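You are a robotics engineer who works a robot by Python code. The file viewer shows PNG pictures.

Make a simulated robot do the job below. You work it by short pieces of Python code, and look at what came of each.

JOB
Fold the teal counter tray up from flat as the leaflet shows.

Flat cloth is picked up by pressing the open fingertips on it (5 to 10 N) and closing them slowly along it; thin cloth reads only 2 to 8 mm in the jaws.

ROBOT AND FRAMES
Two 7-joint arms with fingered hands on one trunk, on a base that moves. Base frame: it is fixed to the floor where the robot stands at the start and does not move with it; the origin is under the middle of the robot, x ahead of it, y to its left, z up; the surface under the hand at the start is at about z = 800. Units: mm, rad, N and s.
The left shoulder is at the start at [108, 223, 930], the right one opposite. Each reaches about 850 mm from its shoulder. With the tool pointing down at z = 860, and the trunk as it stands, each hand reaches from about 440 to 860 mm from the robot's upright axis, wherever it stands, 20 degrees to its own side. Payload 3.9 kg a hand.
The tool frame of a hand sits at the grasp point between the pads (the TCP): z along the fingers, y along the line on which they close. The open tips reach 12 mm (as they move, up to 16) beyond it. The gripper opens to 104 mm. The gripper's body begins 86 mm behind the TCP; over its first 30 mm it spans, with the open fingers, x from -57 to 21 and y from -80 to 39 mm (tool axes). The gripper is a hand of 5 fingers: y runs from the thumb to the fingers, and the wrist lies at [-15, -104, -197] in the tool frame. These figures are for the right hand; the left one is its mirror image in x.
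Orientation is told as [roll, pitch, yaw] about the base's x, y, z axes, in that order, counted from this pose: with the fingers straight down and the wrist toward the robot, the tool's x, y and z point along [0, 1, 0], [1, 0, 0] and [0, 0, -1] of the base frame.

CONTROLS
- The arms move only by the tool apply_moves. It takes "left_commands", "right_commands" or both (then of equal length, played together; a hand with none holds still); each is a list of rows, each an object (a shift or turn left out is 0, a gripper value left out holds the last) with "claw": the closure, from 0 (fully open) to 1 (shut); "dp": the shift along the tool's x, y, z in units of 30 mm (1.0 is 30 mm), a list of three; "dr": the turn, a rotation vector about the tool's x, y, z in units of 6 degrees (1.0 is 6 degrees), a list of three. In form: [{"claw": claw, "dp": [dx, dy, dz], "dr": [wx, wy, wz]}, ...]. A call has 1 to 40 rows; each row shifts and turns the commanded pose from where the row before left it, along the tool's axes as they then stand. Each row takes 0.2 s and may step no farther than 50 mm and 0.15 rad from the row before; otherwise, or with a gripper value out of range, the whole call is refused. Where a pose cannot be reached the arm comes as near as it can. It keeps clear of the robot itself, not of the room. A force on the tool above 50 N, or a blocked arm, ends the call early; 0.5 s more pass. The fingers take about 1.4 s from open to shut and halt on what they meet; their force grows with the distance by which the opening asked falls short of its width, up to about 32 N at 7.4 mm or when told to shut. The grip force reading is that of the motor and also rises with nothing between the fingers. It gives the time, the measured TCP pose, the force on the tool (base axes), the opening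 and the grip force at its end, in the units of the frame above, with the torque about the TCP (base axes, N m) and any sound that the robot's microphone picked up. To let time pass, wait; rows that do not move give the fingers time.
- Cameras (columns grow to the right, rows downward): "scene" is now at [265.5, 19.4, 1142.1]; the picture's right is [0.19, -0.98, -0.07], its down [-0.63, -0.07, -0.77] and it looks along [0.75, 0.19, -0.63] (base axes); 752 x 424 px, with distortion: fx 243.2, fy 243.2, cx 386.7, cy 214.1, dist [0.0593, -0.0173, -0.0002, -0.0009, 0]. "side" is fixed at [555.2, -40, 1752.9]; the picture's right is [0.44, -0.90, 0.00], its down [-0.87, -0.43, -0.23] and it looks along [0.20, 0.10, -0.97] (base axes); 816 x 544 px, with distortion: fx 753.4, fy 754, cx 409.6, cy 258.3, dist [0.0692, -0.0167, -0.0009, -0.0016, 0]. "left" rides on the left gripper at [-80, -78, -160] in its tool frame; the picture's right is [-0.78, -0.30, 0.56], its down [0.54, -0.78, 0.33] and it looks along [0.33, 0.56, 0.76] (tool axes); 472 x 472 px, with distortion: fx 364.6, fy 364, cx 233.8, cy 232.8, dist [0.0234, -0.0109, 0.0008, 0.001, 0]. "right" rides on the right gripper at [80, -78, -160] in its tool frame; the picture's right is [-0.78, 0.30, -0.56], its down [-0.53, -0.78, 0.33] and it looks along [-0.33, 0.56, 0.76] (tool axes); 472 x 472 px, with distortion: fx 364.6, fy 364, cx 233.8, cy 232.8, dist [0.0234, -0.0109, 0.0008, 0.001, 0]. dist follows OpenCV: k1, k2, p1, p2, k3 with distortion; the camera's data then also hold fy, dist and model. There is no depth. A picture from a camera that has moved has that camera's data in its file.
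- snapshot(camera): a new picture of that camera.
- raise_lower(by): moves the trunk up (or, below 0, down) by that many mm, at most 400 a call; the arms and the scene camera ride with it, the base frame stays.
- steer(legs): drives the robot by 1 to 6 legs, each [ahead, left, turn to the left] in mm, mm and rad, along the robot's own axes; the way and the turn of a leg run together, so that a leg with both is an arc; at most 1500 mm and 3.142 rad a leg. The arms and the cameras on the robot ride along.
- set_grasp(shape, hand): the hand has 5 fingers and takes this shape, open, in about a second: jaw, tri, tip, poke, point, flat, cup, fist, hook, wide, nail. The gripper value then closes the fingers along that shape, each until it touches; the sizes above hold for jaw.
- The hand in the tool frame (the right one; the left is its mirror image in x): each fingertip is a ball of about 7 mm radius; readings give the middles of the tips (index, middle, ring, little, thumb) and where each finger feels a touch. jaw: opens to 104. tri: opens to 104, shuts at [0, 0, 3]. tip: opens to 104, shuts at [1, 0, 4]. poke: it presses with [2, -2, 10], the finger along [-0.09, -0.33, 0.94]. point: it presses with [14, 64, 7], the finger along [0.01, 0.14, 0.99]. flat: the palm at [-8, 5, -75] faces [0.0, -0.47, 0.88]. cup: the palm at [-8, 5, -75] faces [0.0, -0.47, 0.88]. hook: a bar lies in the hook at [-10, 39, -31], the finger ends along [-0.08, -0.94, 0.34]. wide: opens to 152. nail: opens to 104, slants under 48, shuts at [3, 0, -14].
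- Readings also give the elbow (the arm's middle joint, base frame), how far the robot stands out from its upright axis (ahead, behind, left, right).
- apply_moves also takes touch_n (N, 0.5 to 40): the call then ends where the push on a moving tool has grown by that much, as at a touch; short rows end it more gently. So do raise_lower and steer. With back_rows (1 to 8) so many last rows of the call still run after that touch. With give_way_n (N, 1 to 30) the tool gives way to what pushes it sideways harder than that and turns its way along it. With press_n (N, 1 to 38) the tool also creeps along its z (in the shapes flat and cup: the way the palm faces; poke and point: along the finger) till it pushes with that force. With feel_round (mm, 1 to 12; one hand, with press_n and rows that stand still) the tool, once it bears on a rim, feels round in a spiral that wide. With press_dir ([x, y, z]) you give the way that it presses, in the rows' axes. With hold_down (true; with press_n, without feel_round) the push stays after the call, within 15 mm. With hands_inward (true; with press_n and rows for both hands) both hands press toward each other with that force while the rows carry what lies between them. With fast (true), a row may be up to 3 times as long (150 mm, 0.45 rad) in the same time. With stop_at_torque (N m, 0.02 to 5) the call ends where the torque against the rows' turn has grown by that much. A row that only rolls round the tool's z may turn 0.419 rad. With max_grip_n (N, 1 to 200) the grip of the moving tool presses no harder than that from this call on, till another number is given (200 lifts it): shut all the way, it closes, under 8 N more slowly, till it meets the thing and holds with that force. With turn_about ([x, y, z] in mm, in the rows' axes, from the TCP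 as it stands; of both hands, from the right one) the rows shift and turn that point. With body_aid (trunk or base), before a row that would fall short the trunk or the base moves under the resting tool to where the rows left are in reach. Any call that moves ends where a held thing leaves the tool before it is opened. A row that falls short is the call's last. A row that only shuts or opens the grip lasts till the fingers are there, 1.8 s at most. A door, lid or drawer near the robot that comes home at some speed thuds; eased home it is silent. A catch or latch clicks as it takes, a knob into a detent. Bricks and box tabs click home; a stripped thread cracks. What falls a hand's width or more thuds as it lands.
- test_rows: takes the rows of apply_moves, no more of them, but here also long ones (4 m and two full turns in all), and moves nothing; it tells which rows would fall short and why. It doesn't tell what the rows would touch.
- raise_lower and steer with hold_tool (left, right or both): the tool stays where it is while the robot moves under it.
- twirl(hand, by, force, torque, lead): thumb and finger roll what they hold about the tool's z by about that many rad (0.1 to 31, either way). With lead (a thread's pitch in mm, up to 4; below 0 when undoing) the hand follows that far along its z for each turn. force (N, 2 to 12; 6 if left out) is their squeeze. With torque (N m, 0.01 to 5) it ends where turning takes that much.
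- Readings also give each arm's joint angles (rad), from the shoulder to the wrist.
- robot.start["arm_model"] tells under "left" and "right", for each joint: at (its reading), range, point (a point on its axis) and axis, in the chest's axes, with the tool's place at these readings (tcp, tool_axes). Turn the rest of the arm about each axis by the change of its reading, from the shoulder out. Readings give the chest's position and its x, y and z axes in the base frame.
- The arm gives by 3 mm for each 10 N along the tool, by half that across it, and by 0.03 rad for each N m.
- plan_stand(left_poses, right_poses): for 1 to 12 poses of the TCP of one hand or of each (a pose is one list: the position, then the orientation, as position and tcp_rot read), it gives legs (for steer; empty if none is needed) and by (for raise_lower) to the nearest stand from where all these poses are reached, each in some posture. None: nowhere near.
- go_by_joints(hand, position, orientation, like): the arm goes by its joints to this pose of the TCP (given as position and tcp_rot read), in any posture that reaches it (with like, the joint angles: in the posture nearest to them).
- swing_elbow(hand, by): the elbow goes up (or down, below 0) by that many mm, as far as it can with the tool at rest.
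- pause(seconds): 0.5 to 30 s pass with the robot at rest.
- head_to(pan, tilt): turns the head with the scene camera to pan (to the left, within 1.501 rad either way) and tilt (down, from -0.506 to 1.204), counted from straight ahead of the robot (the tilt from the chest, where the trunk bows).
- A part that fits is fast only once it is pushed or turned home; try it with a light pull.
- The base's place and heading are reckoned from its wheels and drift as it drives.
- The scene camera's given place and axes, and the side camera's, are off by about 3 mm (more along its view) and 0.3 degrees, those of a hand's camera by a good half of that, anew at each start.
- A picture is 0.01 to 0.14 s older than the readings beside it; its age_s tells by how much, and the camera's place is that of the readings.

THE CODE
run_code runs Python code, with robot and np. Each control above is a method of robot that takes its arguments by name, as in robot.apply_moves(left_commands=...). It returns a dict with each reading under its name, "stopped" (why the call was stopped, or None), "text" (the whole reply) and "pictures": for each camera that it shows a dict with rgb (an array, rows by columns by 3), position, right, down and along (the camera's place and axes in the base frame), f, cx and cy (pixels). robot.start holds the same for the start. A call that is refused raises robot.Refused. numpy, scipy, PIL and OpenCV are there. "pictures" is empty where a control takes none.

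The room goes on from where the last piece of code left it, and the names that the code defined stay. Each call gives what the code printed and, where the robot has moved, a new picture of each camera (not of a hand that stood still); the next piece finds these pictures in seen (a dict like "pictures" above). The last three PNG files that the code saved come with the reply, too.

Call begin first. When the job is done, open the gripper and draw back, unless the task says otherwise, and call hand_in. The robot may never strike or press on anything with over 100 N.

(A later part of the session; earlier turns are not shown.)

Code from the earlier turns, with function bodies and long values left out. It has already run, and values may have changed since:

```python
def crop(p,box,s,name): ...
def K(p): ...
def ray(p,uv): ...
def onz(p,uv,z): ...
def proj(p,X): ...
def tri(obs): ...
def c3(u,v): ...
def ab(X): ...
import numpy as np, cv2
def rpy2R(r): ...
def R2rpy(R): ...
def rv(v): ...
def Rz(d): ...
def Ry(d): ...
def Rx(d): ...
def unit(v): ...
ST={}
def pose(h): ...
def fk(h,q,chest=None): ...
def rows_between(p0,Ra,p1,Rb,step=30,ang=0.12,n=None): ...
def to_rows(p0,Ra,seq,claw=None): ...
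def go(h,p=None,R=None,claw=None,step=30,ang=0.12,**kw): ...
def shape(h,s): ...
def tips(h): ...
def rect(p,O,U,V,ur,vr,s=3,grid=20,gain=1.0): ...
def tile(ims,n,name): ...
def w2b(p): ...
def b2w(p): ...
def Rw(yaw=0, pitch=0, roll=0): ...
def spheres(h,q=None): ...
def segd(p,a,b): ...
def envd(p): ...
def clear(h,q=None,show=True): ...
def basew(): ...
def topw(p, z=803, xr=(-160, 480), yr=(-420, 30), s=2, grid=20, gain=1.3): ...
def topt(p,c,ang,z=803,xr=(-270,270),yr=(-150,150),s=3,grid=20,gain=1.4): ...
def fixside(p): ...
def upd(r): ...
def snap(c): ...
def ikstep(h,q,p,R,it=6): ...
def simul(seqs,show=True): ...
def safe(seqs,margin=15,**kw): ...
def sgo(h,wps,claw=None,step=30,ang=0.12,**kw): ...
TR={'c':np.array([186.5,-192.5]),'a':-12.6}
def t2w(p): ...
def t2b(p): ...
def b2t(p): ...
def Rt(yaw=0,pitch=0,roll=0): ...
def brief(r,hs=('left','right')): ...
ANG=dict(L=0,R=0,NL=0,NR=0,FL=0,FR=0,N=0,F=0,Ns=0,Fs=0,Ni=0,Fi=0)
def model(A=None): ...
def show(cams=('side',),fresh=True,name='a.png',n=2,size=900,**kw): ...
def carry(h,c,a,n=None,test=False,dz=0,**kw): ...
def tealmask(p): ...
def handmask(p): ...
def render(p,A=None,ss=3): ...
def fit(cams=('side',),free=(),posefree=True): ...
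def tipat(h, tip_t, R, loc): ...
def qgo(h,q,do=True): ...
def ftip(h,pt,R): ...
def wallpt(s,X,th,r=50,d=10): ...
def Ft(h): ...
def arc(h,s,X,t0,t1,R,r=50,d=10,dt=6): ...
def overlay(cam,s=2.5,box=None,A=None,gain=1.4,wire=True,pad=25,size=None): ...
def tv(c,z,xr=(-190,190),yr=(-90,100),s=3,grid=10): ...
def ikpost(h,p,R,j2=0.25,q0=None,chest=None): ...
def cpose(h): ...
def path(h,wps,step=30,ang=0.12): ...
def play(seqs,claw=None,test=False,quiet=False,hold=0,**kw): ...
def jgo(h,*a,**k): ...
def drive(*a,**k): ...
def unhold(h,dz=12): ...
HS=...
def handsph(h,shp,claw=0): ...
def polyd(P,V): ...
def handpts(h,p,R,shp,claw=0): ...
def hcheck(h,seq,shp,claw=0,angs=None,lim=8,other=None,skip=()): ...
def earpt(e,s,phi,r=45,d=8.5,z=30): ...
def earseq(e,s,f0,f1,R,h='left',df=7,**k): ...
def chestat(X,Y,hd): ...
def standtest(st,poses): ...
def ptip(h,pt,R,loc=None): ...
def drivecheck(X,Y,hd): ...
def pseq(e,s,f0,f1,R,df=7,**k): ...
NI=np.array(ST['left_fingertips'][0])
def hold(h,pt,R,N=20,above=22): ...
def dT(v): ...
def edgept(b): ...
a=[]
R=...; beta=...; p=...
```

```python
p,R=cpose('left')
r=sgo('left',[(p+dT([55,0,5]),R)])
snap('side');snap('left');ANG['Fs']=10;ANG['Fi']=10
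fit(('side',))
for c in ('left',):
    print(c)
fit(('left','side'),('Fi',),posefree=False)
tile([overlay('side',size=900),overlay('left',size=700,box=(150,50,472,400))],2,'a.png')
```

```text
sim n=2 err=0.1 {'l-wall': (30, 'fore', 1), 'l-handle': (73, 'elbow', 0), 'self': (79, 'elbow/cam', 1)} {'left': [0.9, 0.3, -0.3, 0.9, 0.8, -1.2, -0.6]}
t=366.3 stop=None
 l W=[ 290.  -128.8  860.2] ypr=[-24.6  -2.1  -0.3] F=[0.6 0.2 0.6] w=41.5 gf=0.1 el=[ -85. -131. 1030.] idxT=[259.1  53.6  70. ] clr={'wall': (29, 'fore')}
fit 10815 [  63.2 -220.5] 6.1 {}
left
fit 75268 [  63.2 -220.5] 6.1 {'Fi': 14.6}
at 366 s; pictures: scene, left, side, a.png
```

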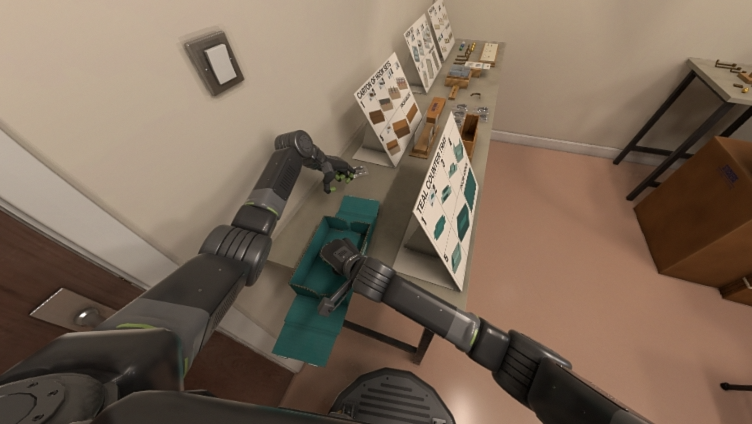

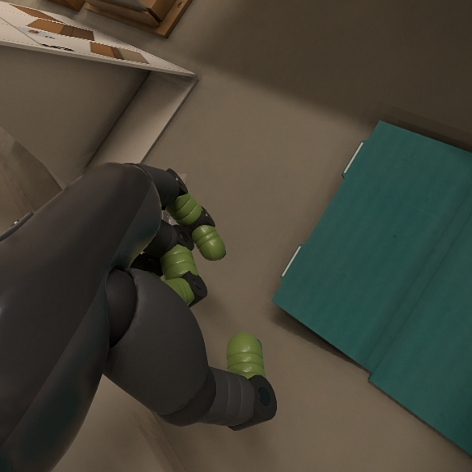

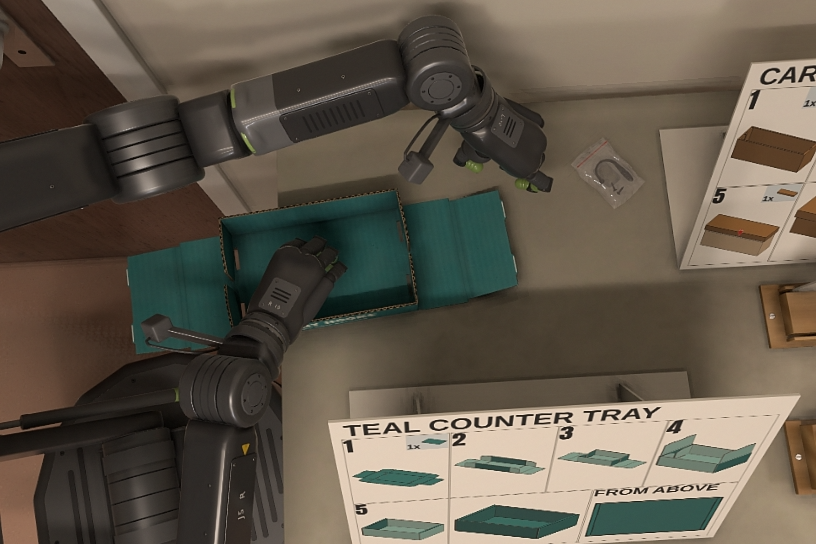

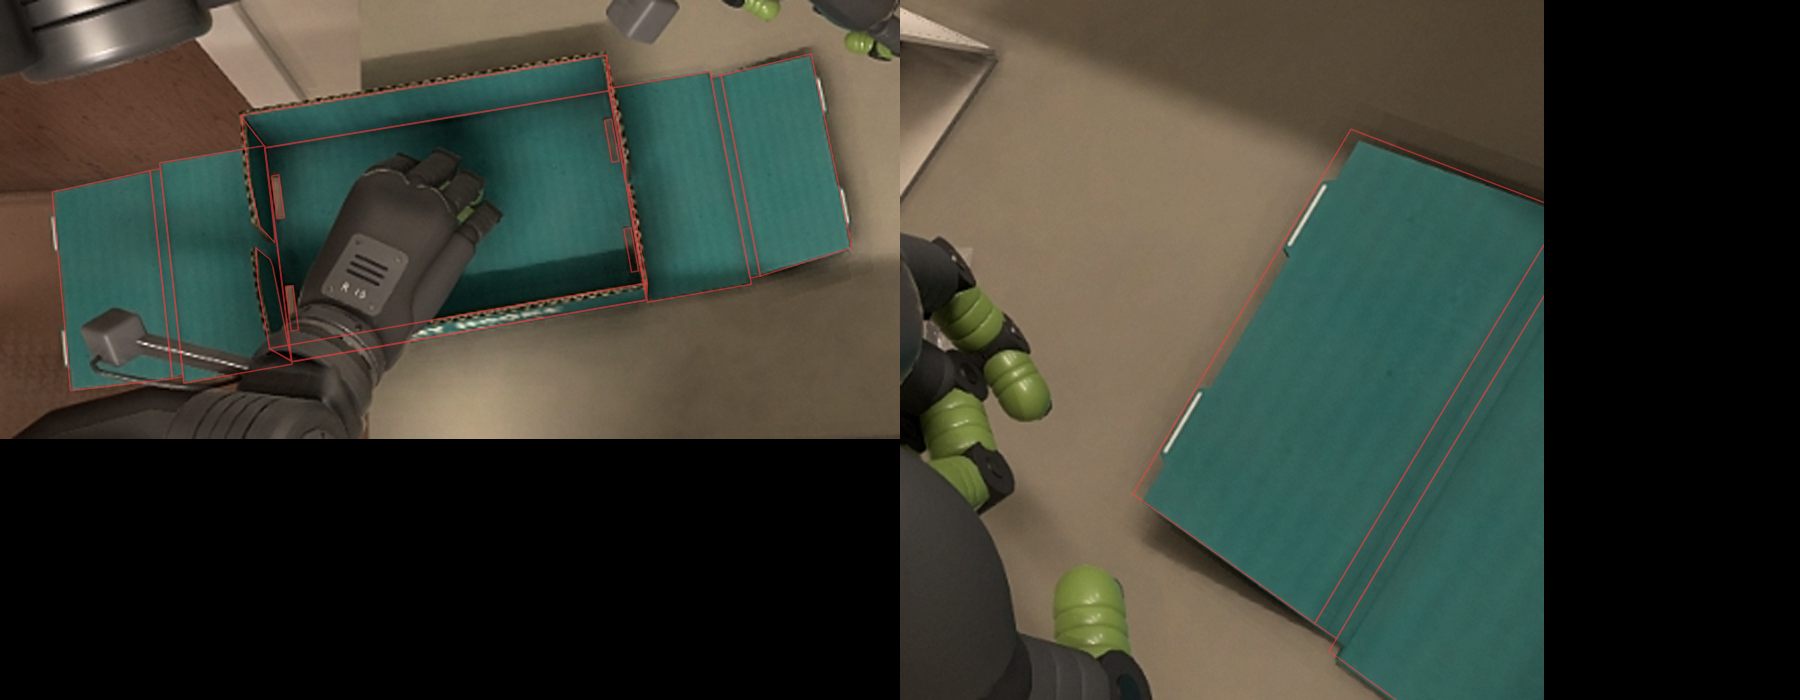

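```python
TR['c']=TR['c']+[-1.5,0];ANG['Fs']=11;ANG['Fi']=11
RN=Rt(-30,-2)
r=sgo('left',[ptip('left',[256,52,30],RN,NI),ptip('left',[256,52,7.5],RN,NI)],step=15)
r=sgo('left',[ptip('left',[232,52,7.5],RN,NI)],step=5,hold=1)
def pol(e,rad,al,Y): return [e*(111+rad*np.cos(np.radians(al))),Y,-1.5+rad*np.sin(np.radians(al))]
als=np.arange(10,106,5.)
rad=lambda al: np.interp(al,[5,30,105],[121,114,113])
seq=[ptip('left',pol(1,rad(a_),a_,52),RN,NI) for a_ in als]
bt=lambda al: np.interp(al,[5,25,105],[22,42,45])
hcheck('left',seq,'nail',angs=[{'F':max(0,a_-np.interp(a_,[5,25,105],[5,14,15])),'Fs':bt(a_)/2,'Fi':bt(a_)/2} for a_ in als],other=('right',*pose('right'),'jaw',.85))
simul({'left':seq})
snap('left');tile([overlay('left',size=700,box=(150,50,472,400))],1,'a.png')
```

```text
sim n=5 err=0.2 {'l-wall': (30, 'fore', 0), 'l-table': (66, 'wrist', 4), 'self': (63, 'elbow/cam', 4)} {'left': [0.9, 0.3, -0.3, 0.7, 0.8, -1.1, -0.7]}
t=367.8 stop=None
 l W=[ 282.  -126.7  794.6] ypr=[-23.9  -1.8  -0.3] F=[-0.2  0.1 -0.1] w=41.5 gf=0.1 el=[ -92. -143. 1013.] idxT=[253.6  54.5   4.6] clr={'wall': (28, 'fore')}
sim n=5 err=0.1 {'l-wall': (32, 'fore', 0), 'l-handle': (77, 'elbow', 4), 'l-table': (66, 'wrist', 0), 'self': (63, 'elbow/cam', 0)} {'left': [0.8, 0.3, -0.3, 0.9, 0.8, -1.1, -0.6]}
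t=369.2 stop=None
 l W=[ 260.1 -130.8  797.9] ypr=[-23.7  -1.8  -0.2] F=[3.  2.2 1.4] w=42.7 gf=0.1 el=[-122. -134.  994.] idxT=[232.2  52.2   6.7] clr={'wall': (31, 'fore')} touch=[[-5.4, 43.6, -31.4], [6.3, 33.8, -30.8], None, None, None]
hcheck {'Fi:m1': (-6.0, 0), 'Fi:m2': (-8.0, 5), 'Fi:r1': (5.7, 0), 'Fi:r2': (7.6, 1), 'Fi:i2': (2.6, 0), 'Fi:i3': (-1.2, 19), 'other': (67.9, 19, 't3', 'm1'), 'Fi:m3': (7.7, 12)}
sim n=20 err=0.2 {'l-wall': (15, 'elbow', 19), 'l-handle': (-17, 'elbow', 19), 'l-table': (78, 'wrist', 0), 'self': (56, 'palm/palm', 19)} {'left': [0.4, 0.6, -0.1, 1.8, 0.9, -1.5, -0.3]}
at 369 s; pictures: scene, left, side, a.png
```

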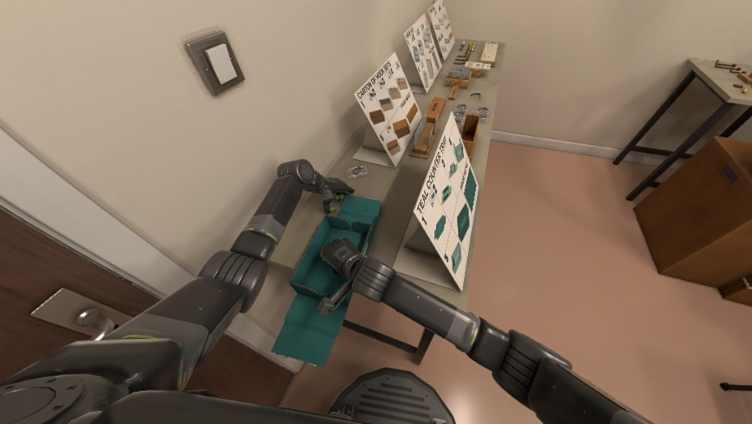

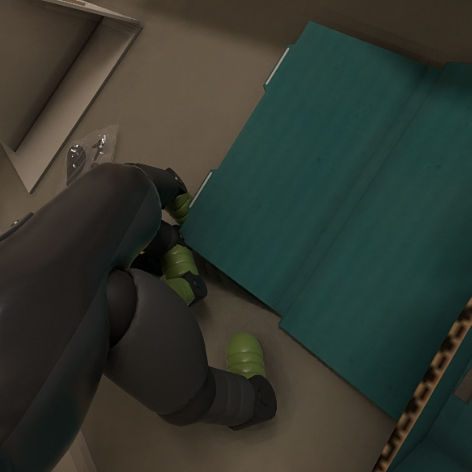

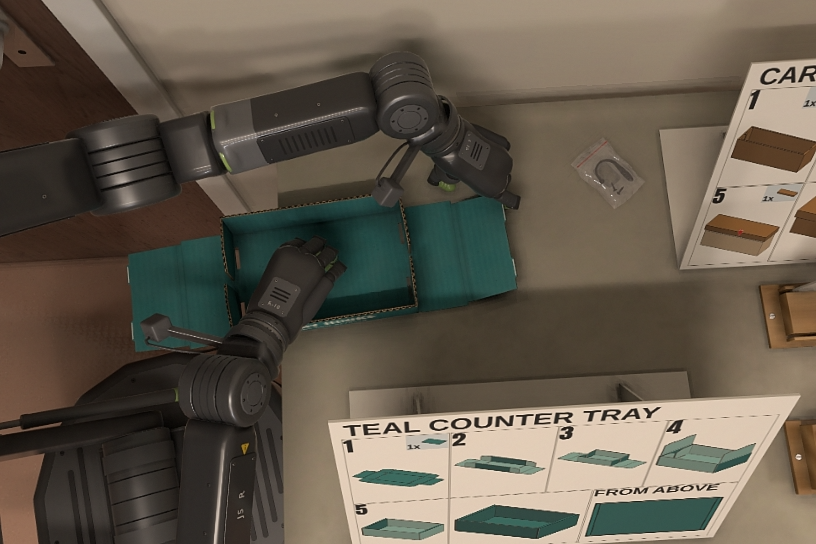

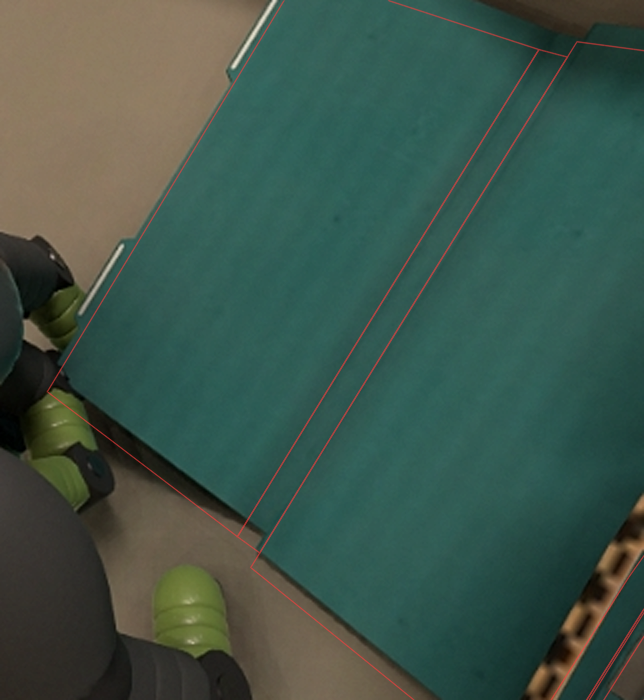

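```python
r=sgo('left',[ptip('left',[258,56,7.5],RN,NI)],step=8)
r=sgo('left',[ptip('left',[262,50,60],RN,NI),(t2b([215,-10,65]),Rt(-5,0))])
shape('left','hook');print(ST['left_fingertips'])
HS['hook']={'i':[(9,62,-47),(8,52,-24),(7.9,36.3,-13.9)],'m':[(-10,68,-45),(-10,55,-18),(-9.6,39.8,-8.5)],'r':[(-29,64,-50),(-28,52,-25),(-28,36,-15.4)],'l':[(-48,52,-58),(-48,41,-38),(-47.8,25.8,-28.4)],'t':[(30,5,-72),(42,32,-55),(49,49,-43)]}
HK=np.array(ST['left_fingertips'][1])
snap('side');snap('left');fit(('side',));TR['c']=TR['c']+[-1.5,0]
RK=Rt(-3,0)
rad=lambda al: np.interp(al,[5,30,105],[123,115,112])
seq=[ptip('left',pol(1,rad(a_),a_,-5),RK,HK) for a_ in als]
hcheck('left',seq,'hook',angs=[{'F':max(0,a_-np.interp(a_,[5,25,105],[5,14,15])),'Fs':bt(a_)/2,'Fi':bt(a_)/2} for a_ in als],other=('right',*pose('right'),'jaw',.85))
simul({'left':path('left',[seq[0]])+seq})
tile([overlay('side',size=900),overlay('left',size=700,box=(150,50,472,400))],2,'a.png')
```

```text
sim n=4 err=0.3 {'l-wall': (27, 'fore', 3), 'l-table': (66, 'wrist', 0), 'self': (65, 'elbow/cam', 2)} {'left': [0.9, 0.3, -0.3, 0.7, 0.8, -1.1, -0.7]}
t=370.7 stop=None
 l W=[ 284.5 -124.3  796.1] ypr=[-23.9  -2.   -0.3] F=[ 0.8 -0.1  0.2] w=42.3 gf=0.0 el=[ -92. -143. 1017.] idxT=[256.   56.5   5.3] clr={'wall': (26, 'fore')}
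sim n=6 err=0.1 {'l-wall': (30, 'fore', 0), 'self': (28, 'elbow/cam', 5)} {'left': [0.7, 0.2, -0.4, 1.3, 0.3, -1.3, 0.1]}
t=372.5 stop=None
 l W=[ 273.5 -205.6  865.5] ypr=[ 1.  -0.2  0.1] F=[ 0.  -0.4 -0.3] w=42.3 gf=0.1 el=[-118. -172.  975.] idxT=[240.1 -11.5  75.6] clr={}
[[-8.4, 33.9, -15.9], [10.5, 40.0, -8.9], [27.6, 36.4, -12.7], [48.0, 25.8, -27.6], [-47.4, 50.3, -43.2]]
fit 9492 [  64.7 -220.7] 5.0 {}
hcheck {'Fi:i2': (-4.0, 0), 'Fi:i3': (-7.5, 4), 'Fi:m2': (1.2, 0), 'Fi:m3': (-2.1, 19), 'Fi:r2': (-1.9, 0), 'Fi:r3': (-7.0, 4), 'Fi:l2': (3.4, 4), 'Fi:l3': (-2.7, 12), 'other': (42.8, 19, 'i3', 'palm')}
sim n=22 err=0.2 {'l-handle': (53, 'elbow', 21), 'l-leaf': (72, 'cam', 16), 'self': (5, 'fore/palm', 1)} {'left': [0.3, 0.4, -0.3, 2.1, 0.3, -1.6, 0.3]}
at 374 s; pictures: scene, left, side, a.png
```

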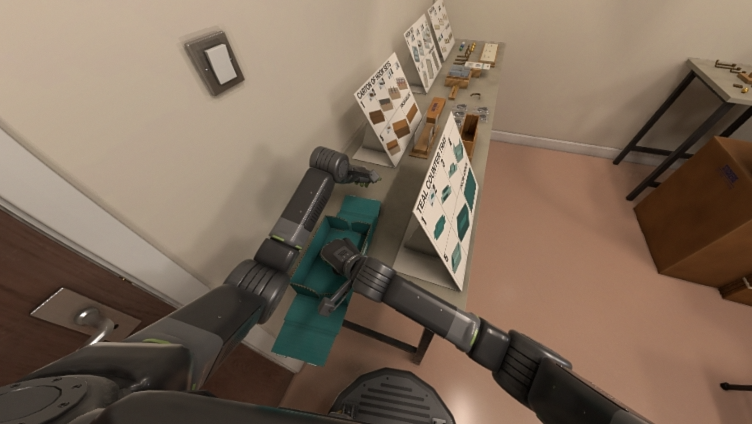

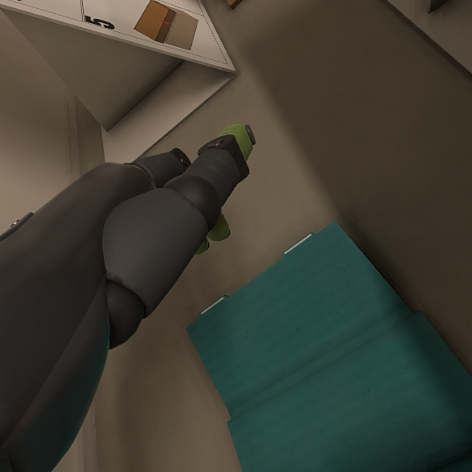

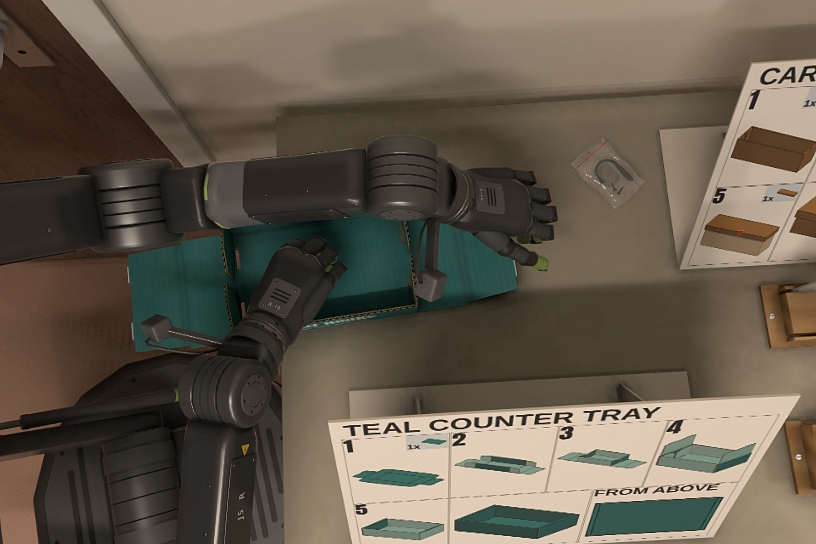

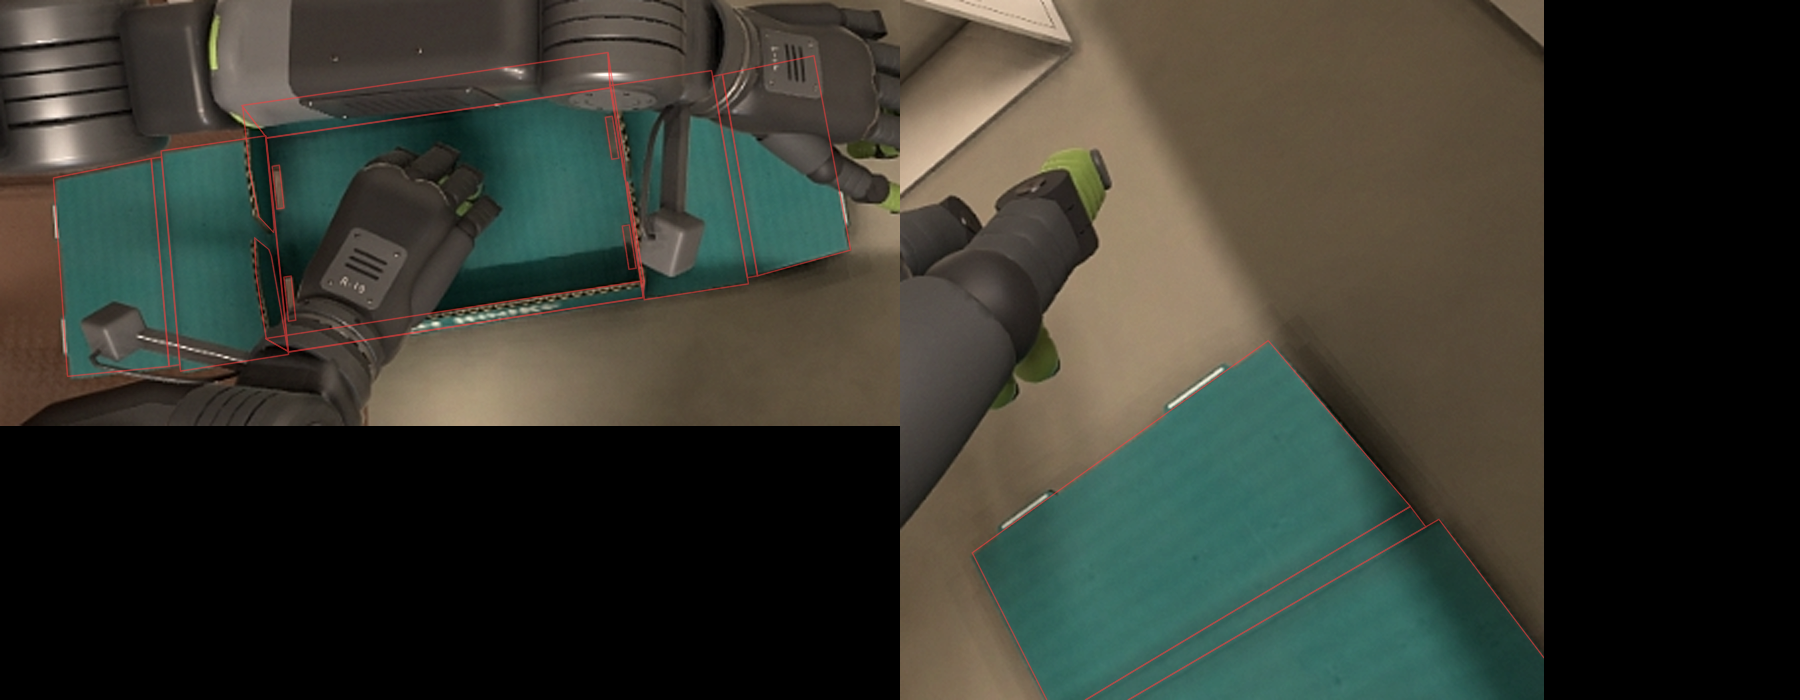

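```python
HK=np.array(ST['left_fingertips'][0]);RK=Rt(-14,0)
r=sgo('left',[ptip('left',[260,-2,50],RK,HK),ptip('left',[260,-2,15.5],RK,HK)],step=15,margin=8);print(b2t(tips('left')))
r=sgo('left',[ptip('left',[236,-2,14.5],RK,HK)],step=5,hold=1,margin=8);print('Ft',Ft('left'))
snap('left');a=[overlay('left',size=600,box=(120,50,472,400))]
rad=lambda al: np.interp(al,[7,25,105],[125,115,111])
def chainseq(e,a0,a1,R,loc,Y,h='left',da=4): return [ptip(h,pol(e,rad(x),x,Y),R,loc) for x in np.linspace(a0,a1,int(abs(a1-a0)/da)+2)[1:]]
r=safe({'left':chainseq(1,7,25,RK,HK,-2,da=3)},hold=2,margin=8);print('Ft',Ft('left'))
snap('left');a+=[overlay('left',size=600,box=(120,50,472,400),wire=False)]
r=safe({'left':chainseq(1,25,55,RK,HK,-2)},hold=2,margin=8);print('Ft',Ft('left'))
ANG.update(F=40,Fs=21,Fi=21)
snap('left');a+=[overlay('left',size=600,box=(120,120,472,472))]
tile(a,3,'a.png')
```

```text
sim n=6 err=0.2 {'l-table': (70, 'wrist', 5), 'self': (26, 'fore/palm', 5)} {'left': [0.7, 0.2, -0.3, 1.0, 0.5, -1.1, -0.2]}
t=376.0 stop=None
 l W=[ 285.7 -186.3  801.3] ypr=[-9.3 -0.3  0.1] F=[ 0.3  0.5 -0.2] w=40.1 gf=0.1 el=[-116. -170.  980.] idxT=[255.5  -1.4  13.2] clr={}
[[255.5  -1.4  13.2]
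 [263.1  16.6   6.4]
 [262.1  34.5  13. ]
 [256.7  54.5  27. ]
 [258.7 -45.1  39.1]]
sim n=5 err=0.0 {'l-table': (69, 'wrist', 4), 'self': (24, 'fore/palm', 2)} {'left': [0.7, 0.3, -0.3, 1.2, 0.5, -1.1, -0.2]}
t=377.7 stop=None
 l W=[ 265.4 -189.   803.5] ypr=[-9.6 -0.   0.6] F=[9.6 2.1 3.6] w=40.1 gf=0.0 el=[-139. -159.  965.] idxT=[234.9  -2.7  15.5] clr={} touch=[[-9.2, 33.3, -22.1], None, None, [43.3, 23.6, -23.6], None]
Ft [9.8 1.3 3.6]
sim n=7 err=0.1 {'l-handle': (71, 'elbow', 6), 'l-table': (74, 'wrist', 0), 'self': (27, 'fore/palm', 0)} {'left': [0.6, 0.3, -0.3, 1.4, 0.5, -1.2, -0.1]}
t=380.1 stop=None
 l W=[ 240.7 -190.8  834.7] ypr=[-9.5 -0.2  0.2] F=[1.4 0.  1.3] w=39.8 gf=0.1 el=[-151. -147.  960.] idxT=[210.3  -2.2  46.6] clr={'handle': (68, 'elbow')} touch=[[-9.2, 29.6, -18.4], None, None, [45.0, 16.7, -23.4], None]
Ft [ 1.4 -0.1  1.3]
sim n=8 err=0.1 {'l-wall': (68, 'elbow', 7), 'l-handle': (50, 'elbow', 7), 'self': (46, 'fore/palm', 0)} {'left': [0.6, 0.4, -0.3, 1.6, 0.5, -1.4, -0.0]}
t=382.2 stop=None
 l W=[ 200.8 -193.   876.3] ypr=[-9.3 -0.1  0. ] F=[ 0.5 -0.1  0.4] w=40.1 gf=0.1 el=[-175. -133.  955.] idxT=[169.   -0.2  89.4] clr={'wall': (66, 'elbow'), 'handle': (46, 'elbow')} touch=[[-9.6, 27.4, -16.3], None, None, None, None]
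Ft [ 0.5 -0.1  0.4]
at 382 s; pictures: scene, left, side, a.png
```

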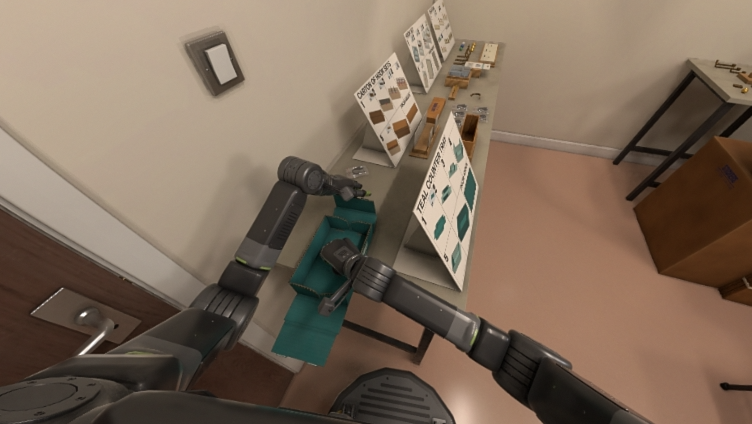

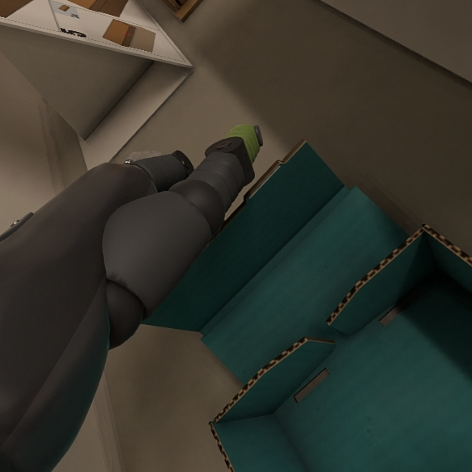

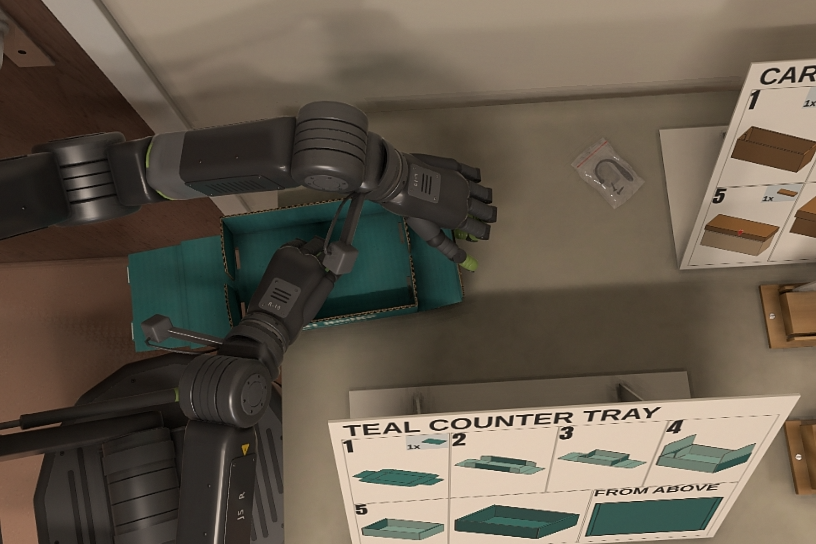

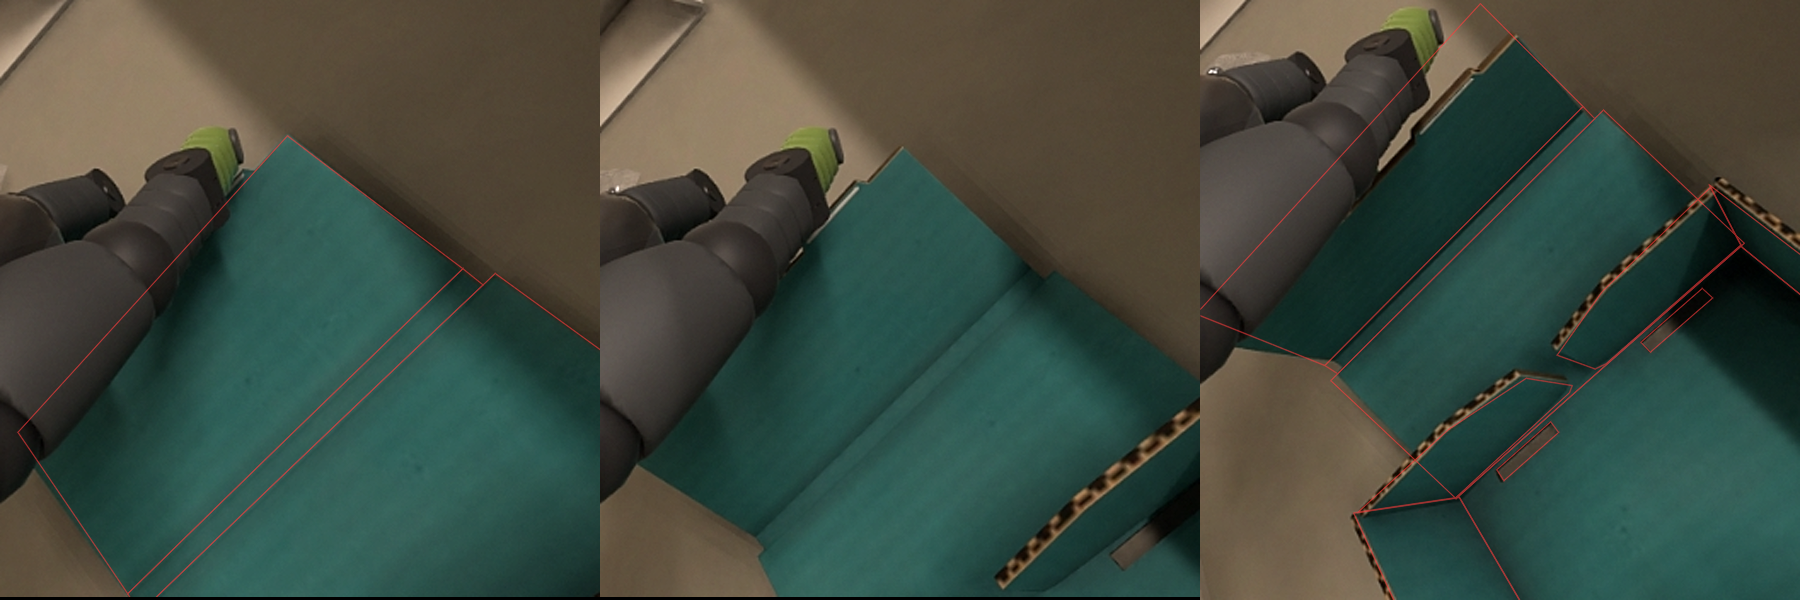

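```python
r=upd(robot.swing_elbow(hand='left',by=-20));brief(r,['left'])
rad=lambda al: np.interp(al,[7,25,55,75,110],[125,115,113,108,107])
seq=chainseq(1,55,110,RK,HK,-2)
hcheck('left',seq,'hook',angs=[{'F':x-19,'Fs':28,'Fi':28} for x in np.linspace(55,110,len(seq)+1)[1:]],other=('right',*pose('right'),'jaw',.85))
r=safe({'left':seq[:8]},hold=1);print('Ft',Ft('left'))
r=upd(robot.swing_elbow(hand='left',by=-10));brief(r,['left'])
r=safe({'left':seq[8:]},hold=2);print('Ft',Ft('left'))
ANG.update(F=90,Fs=28,Fi=28)
snap('left');snap('right');snap('scene')
tile([overlay('left',size=700,box=(120,50,472,472)),overlay('scene',size=700,box=(290,170,410,310))],2,'a.png')
```

```text
t=383.0 stop=None
 l W=[ 200.9 -193.6  876. ] ypr=[-9.3 -0.1 -0.1] F=[1.5 0.4 0.1] w=40.0 gf=0.1 el=[-169. -184.  936.] idxT=[169.5  -1.1  88.9] clr={} touch=[[-9.8, 27.1, -15.4], None, None, None, None]
hcheck {'Fi:i3': (-2.2, 13), 'other': (32.9, 13, 't2', 'palm'), 'Fi:m3': (-2.6, 13), 'Fi:r3': (3.6, 13)}
sim n=8 err=0.1 {'self': (32, 'elbow/cam', 0)} {'left': [0.4, 0.2, -0.1, 1.9, 0.4, -1.6, -0.1]}
t=386.0 stop=None
 l W=[ 145.  -196.6  891.9] ypr=[-9.3 -0.1  0. ] F=[ 1.5 -0.3  0.9] w=40.1 gf=0.0 el=[-205. -164.  925.] idxT=[114.2   1.  104. ] clr={} touch=[[-11.3, 28.7, -9.1], None, None, None, None]
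Ft [ 1.4 -0.4  0.9]
t=386.9 stop=None
 l W=[ 145.9 -197.7  892.7] ypr=[-9.3 -0.1  0. ] F=[ 1.4 -0.6  0.3] w=40.1 gf=0.1 el=[-201. -194.  918.] idxT=[116.   -0.8 105.9] clr={} touch=[[-12.6, 29.1, -10.3], None, None, None, None]
sim n=6 err=0.1 {'self': (16, 'palm/palm', 5)} {'left': [0.3, 0.2, 0.0, 2.0, 0.4, -1.6, -0.2]}
t=388.9 stop=None
 l W=[ 100.4 -202.2  886.8] ypr=[-9.3 -0.   0. ] F=[0.3 0.3 0.5] w=39.9 gf=0.0 el=[-246. -174.  908.] idxT=[69.3 -0.3 99. ] clr={} touch=[None, [5.7, 32.9, -4.8], None, None, None]
Ft [0.3 0.3 0.5]
at 389 s; pictures: scene, left, side, a.png
```

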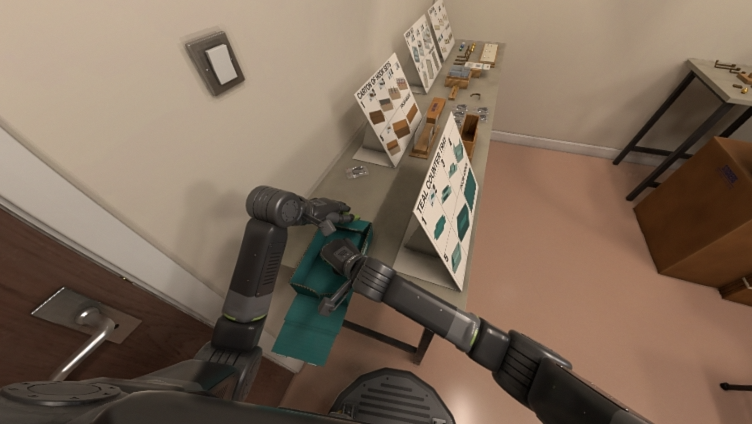

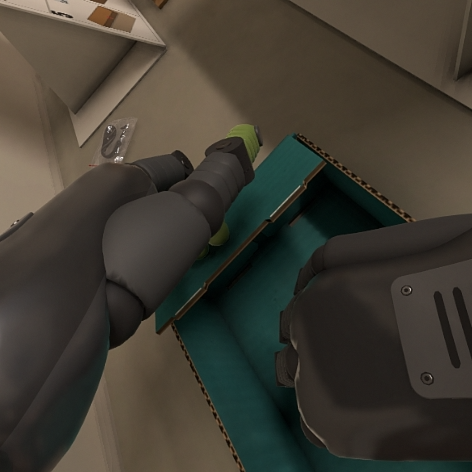

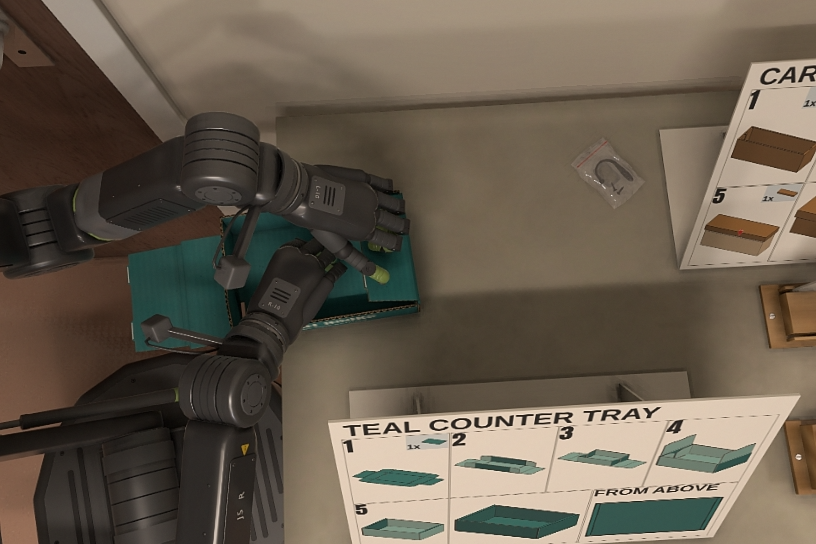

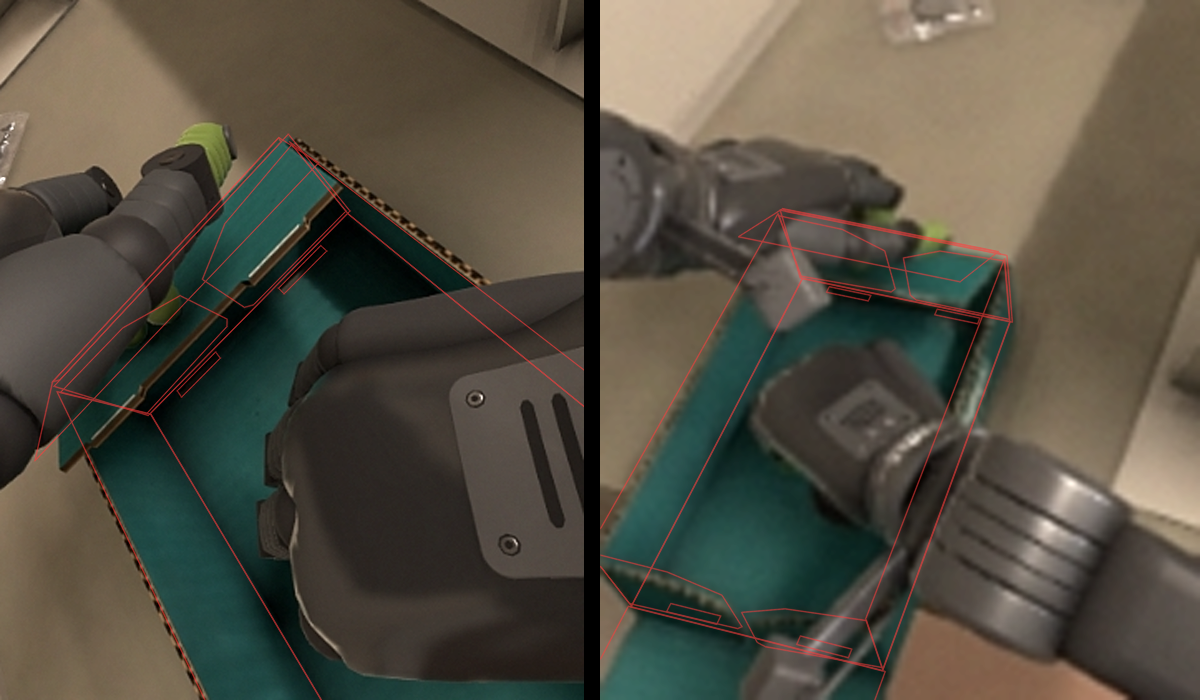

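```python
r=safe({'left':chainseq(1,110,60,RK,HK,-2,da=7)},hold=2);print('Ft',Ft('left'))
snap('left');a=[overlay('left',size=600,box=(120,50,472,472),wire=False)]
r=sgo('left',[ptip('left',[195,-2,100],RK,HK),ptip('left',[200,20,165],RK,HK)])
ANG.update(F=55,Fs=18,Fi=18)
snap('left');snap('side');fit(('left','side'),('F','Fi'),posefree=False)
a+=[overlay('left',size=600,box=(120,120,472,472)),overlay('side',size=600,box=(330,150,520,340))]
tile(a,3,'a.png')
```

```text
sim n=8 err=0.2 {'self': (25, 'palm/palm', 0)} {'left': [0.5, 0.2, -0.1, 1.7, 0.4, -1.5, -0.2]}
t=391.2 stop=None
 l W=[ 193.1 -194.9  882.7] ypr=[-9.3 -0.1  0. ] F=[-0.4 -0.6 -0.7] w=39.9 gf=0.0 el=[-175. -179.  938.] idxT=[162.3  -1.2  94.8] clr={}
Ft [-0.5 -0.5 -0.7]
sim n=4 err=0.0 {'self': (25, 'elbow/cam', 0)} {'left': [0.7, 0.2, -0.1, 1.6, 0.4, -1.6, -0.2]}
t=392.5 stop=None
 l W=[ 224.5 -169.5  952.3] ypr=[-9.3 -0.1 -0.1] F=[ 0.5 -1.1 -0.3] w=39.9 gf=0.1 el=[-125. -153.  982.] idxT=[195.8  21.5 164.4] clr={}
fit 60335 [  63.2 -220.7] 5.0 {'F': 58.8, 'Fi': 17.8}
at 393 s; pictures: scene, left, side, a.png
```

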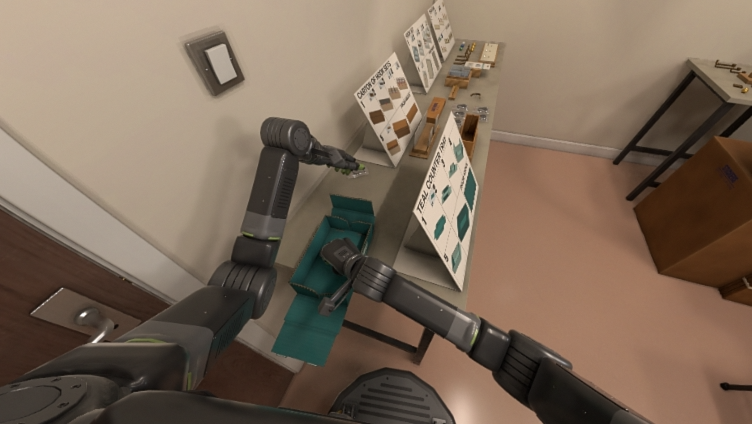

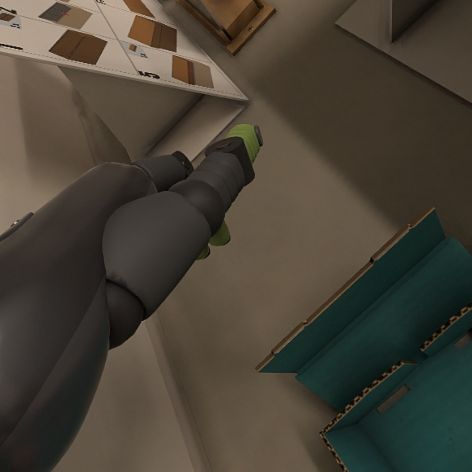

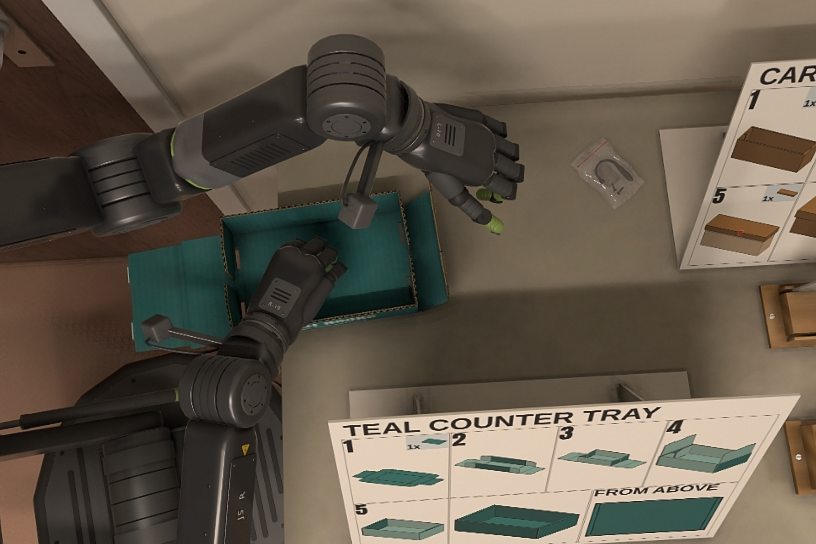

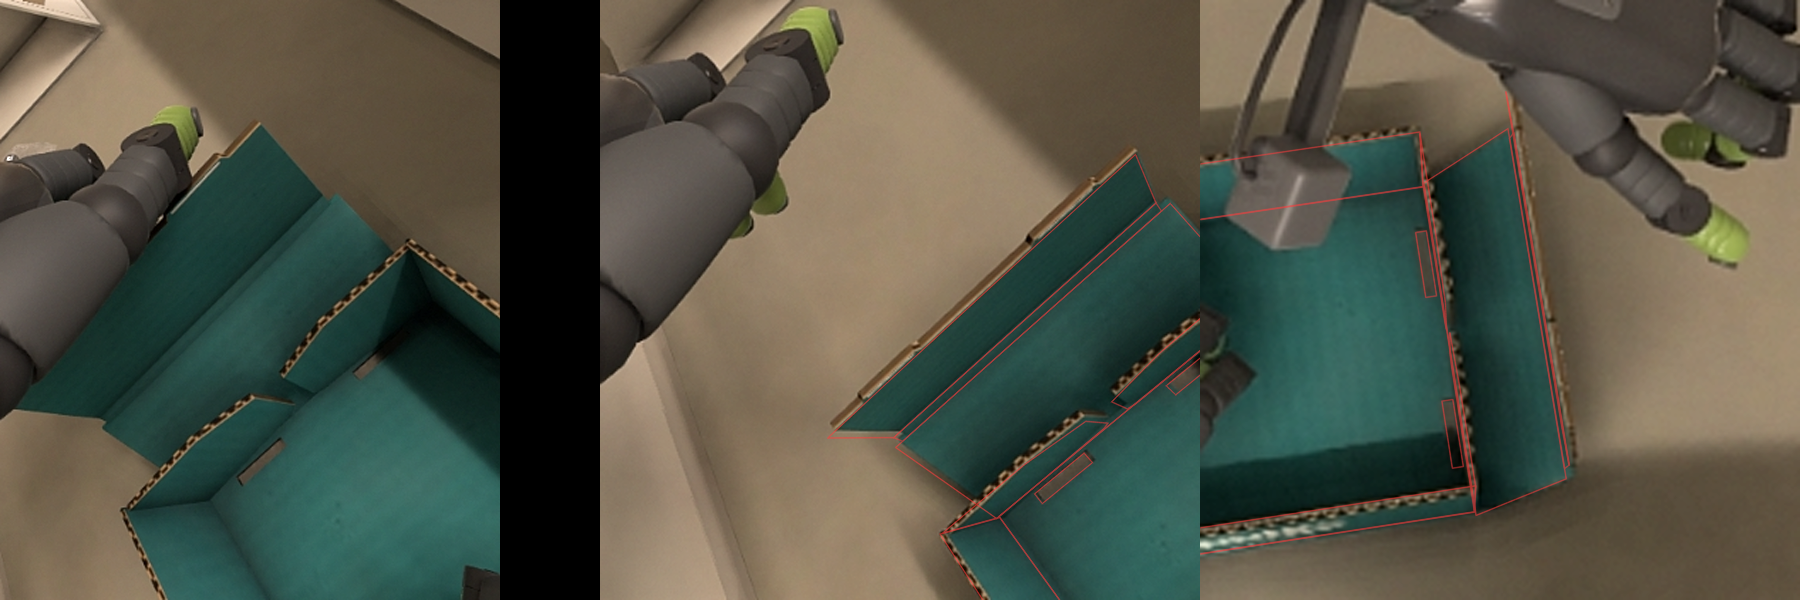

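```python
ANG.update(F=58,Fs=17.5,Fi=17.5)
r=sgo('left',[(t2b([170,50,175]),Rt(-5,5))])
r=upd(robot.swing_elbow(hand='left',by=-20));brief(r,['left'])
unhold('right',110)
r=sgo('right',[(t2b([-70,-110,135]),Rt(56,15))])
assert drivecheck(-480,-520,14)>20
r=drive(-480,-520,14)
r=sgo('right',[(t2b([-190,-230,135]),Rt(45,15))])
assert drivecheck(-480,-520,21)>20
r=drive(-480,-520,21);brief(r)
r=upd(robot.head_to(pan=0.05,tilt=0.85))
for c in ('side','left','right'): snap(c)
fit()
k=dict(xr=(-260,180),yr=(-100,100),s=3,grid=20)
tile([tv('side',0,**k),tv('left',0,**k),tv('right',0,**k)],1,'a.png')
```

```text
sim n=2 err=0.0 {'self': (47, 'elbow/cam', 1)} {'left': [0.7, 0.3, -0.1, 1.7, 0.4, -1.6, -0.0]}
t=394.1 stop=None
 l W=[ 224.8 -155.8  978.2] ypr=[-0.3  4.8  0.1] F=[-0.2 -0.5 -0.1] w=39.9 gf=0.1 el=[-128. -152.  974.] idxT=[197.9  40.2 193.1] clr={}
t=395.0 stop=None
 l W=[ 225.  -155.8  978. ] ypr=[-0.3  4.8 -0. ] F=[ 0.2  0.4 -0.7] w=39.9 gf=0.1 el=[-119. -179.  971.] idxT=[198.1  40.2 192.9] clr={}
sim n=5 err=0.0 {'r-leaf': (55, 'wrist', 3), 'self': (32, 'fore/palm', 0)} {'right': [0.6, 0.2, -1.1, 2.2, 0.3, -1.4, 0.5]}
t=399.4 stop=None
 r W=[   2.8 -339.1  940. ] ypr=[60.9 14.9 -0.1] F=[-0.2  0.6 -0.9] w=16.0 gf=0.1 el=[ -48. -735.  942.] idxT=[-67.1 -96.4 136.3] clr={'leaf': (57, 'palm')}
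drivecheck {'rleaf': (53, 'palm'), 'lhandle': (65, 'elbow')} {'left': array([-36.6,  74.6, 174.1]), 'right': array([-265.8, -101.8,  137.5])}
None (array([-479.7, -517.2]), np.float64(13.4774607992725))
sim n=6 err=0.0 {} {'right': [0.5, 0.6, -0.8, 2.3, 0.4, -1.3, 0.5]}
t=404.0 stop=None
 r W=[-107.2 -467.2  938.1] ypr=[50.1 15.1  0.1] F=[ 0.5 -0.2  0.4] w=16.0 gf=0.1 el=[-237. -864.  969.] idxT=[-184.8 -215.4  134.5] clr={}
drivecheck {'lhandle': (39, 'fore'), 'lwall': (38, 'palm')} {'left': array([-80.3, 136.8, 174.1]), 'right': array([-196.5, -187.6,  134.2])}
None (array([-479.4, -519.5]), np.float64(21.498869931104018))
t=405.5 stop=None
 l W=[-31.9 -86.3 976.7] ypr=[10.2  4.6  0.1] F=[-0.1  0.  -1.5] w=39.9 gf=0.0 el=[-370. -170.  968.] idxT=[-50.4 137.5 191.5] clr={'wall': (35, 'palm'), 'handle': (39, 'fore')}
 r W=[-117.7 -420.5  936.5] ypr=[57.6 15.1  0.2] F=[ 0.1 -0.3  1.1] w=16.0 gf=0.0 el=[-196. -830.  968.] idxT=[-193.3 -167.3  132.9] clr={}
fit 7515 [  60.3 -231.4] 5.3 {}
at 407 s; pictures: scene, right, left, side, a.png
```

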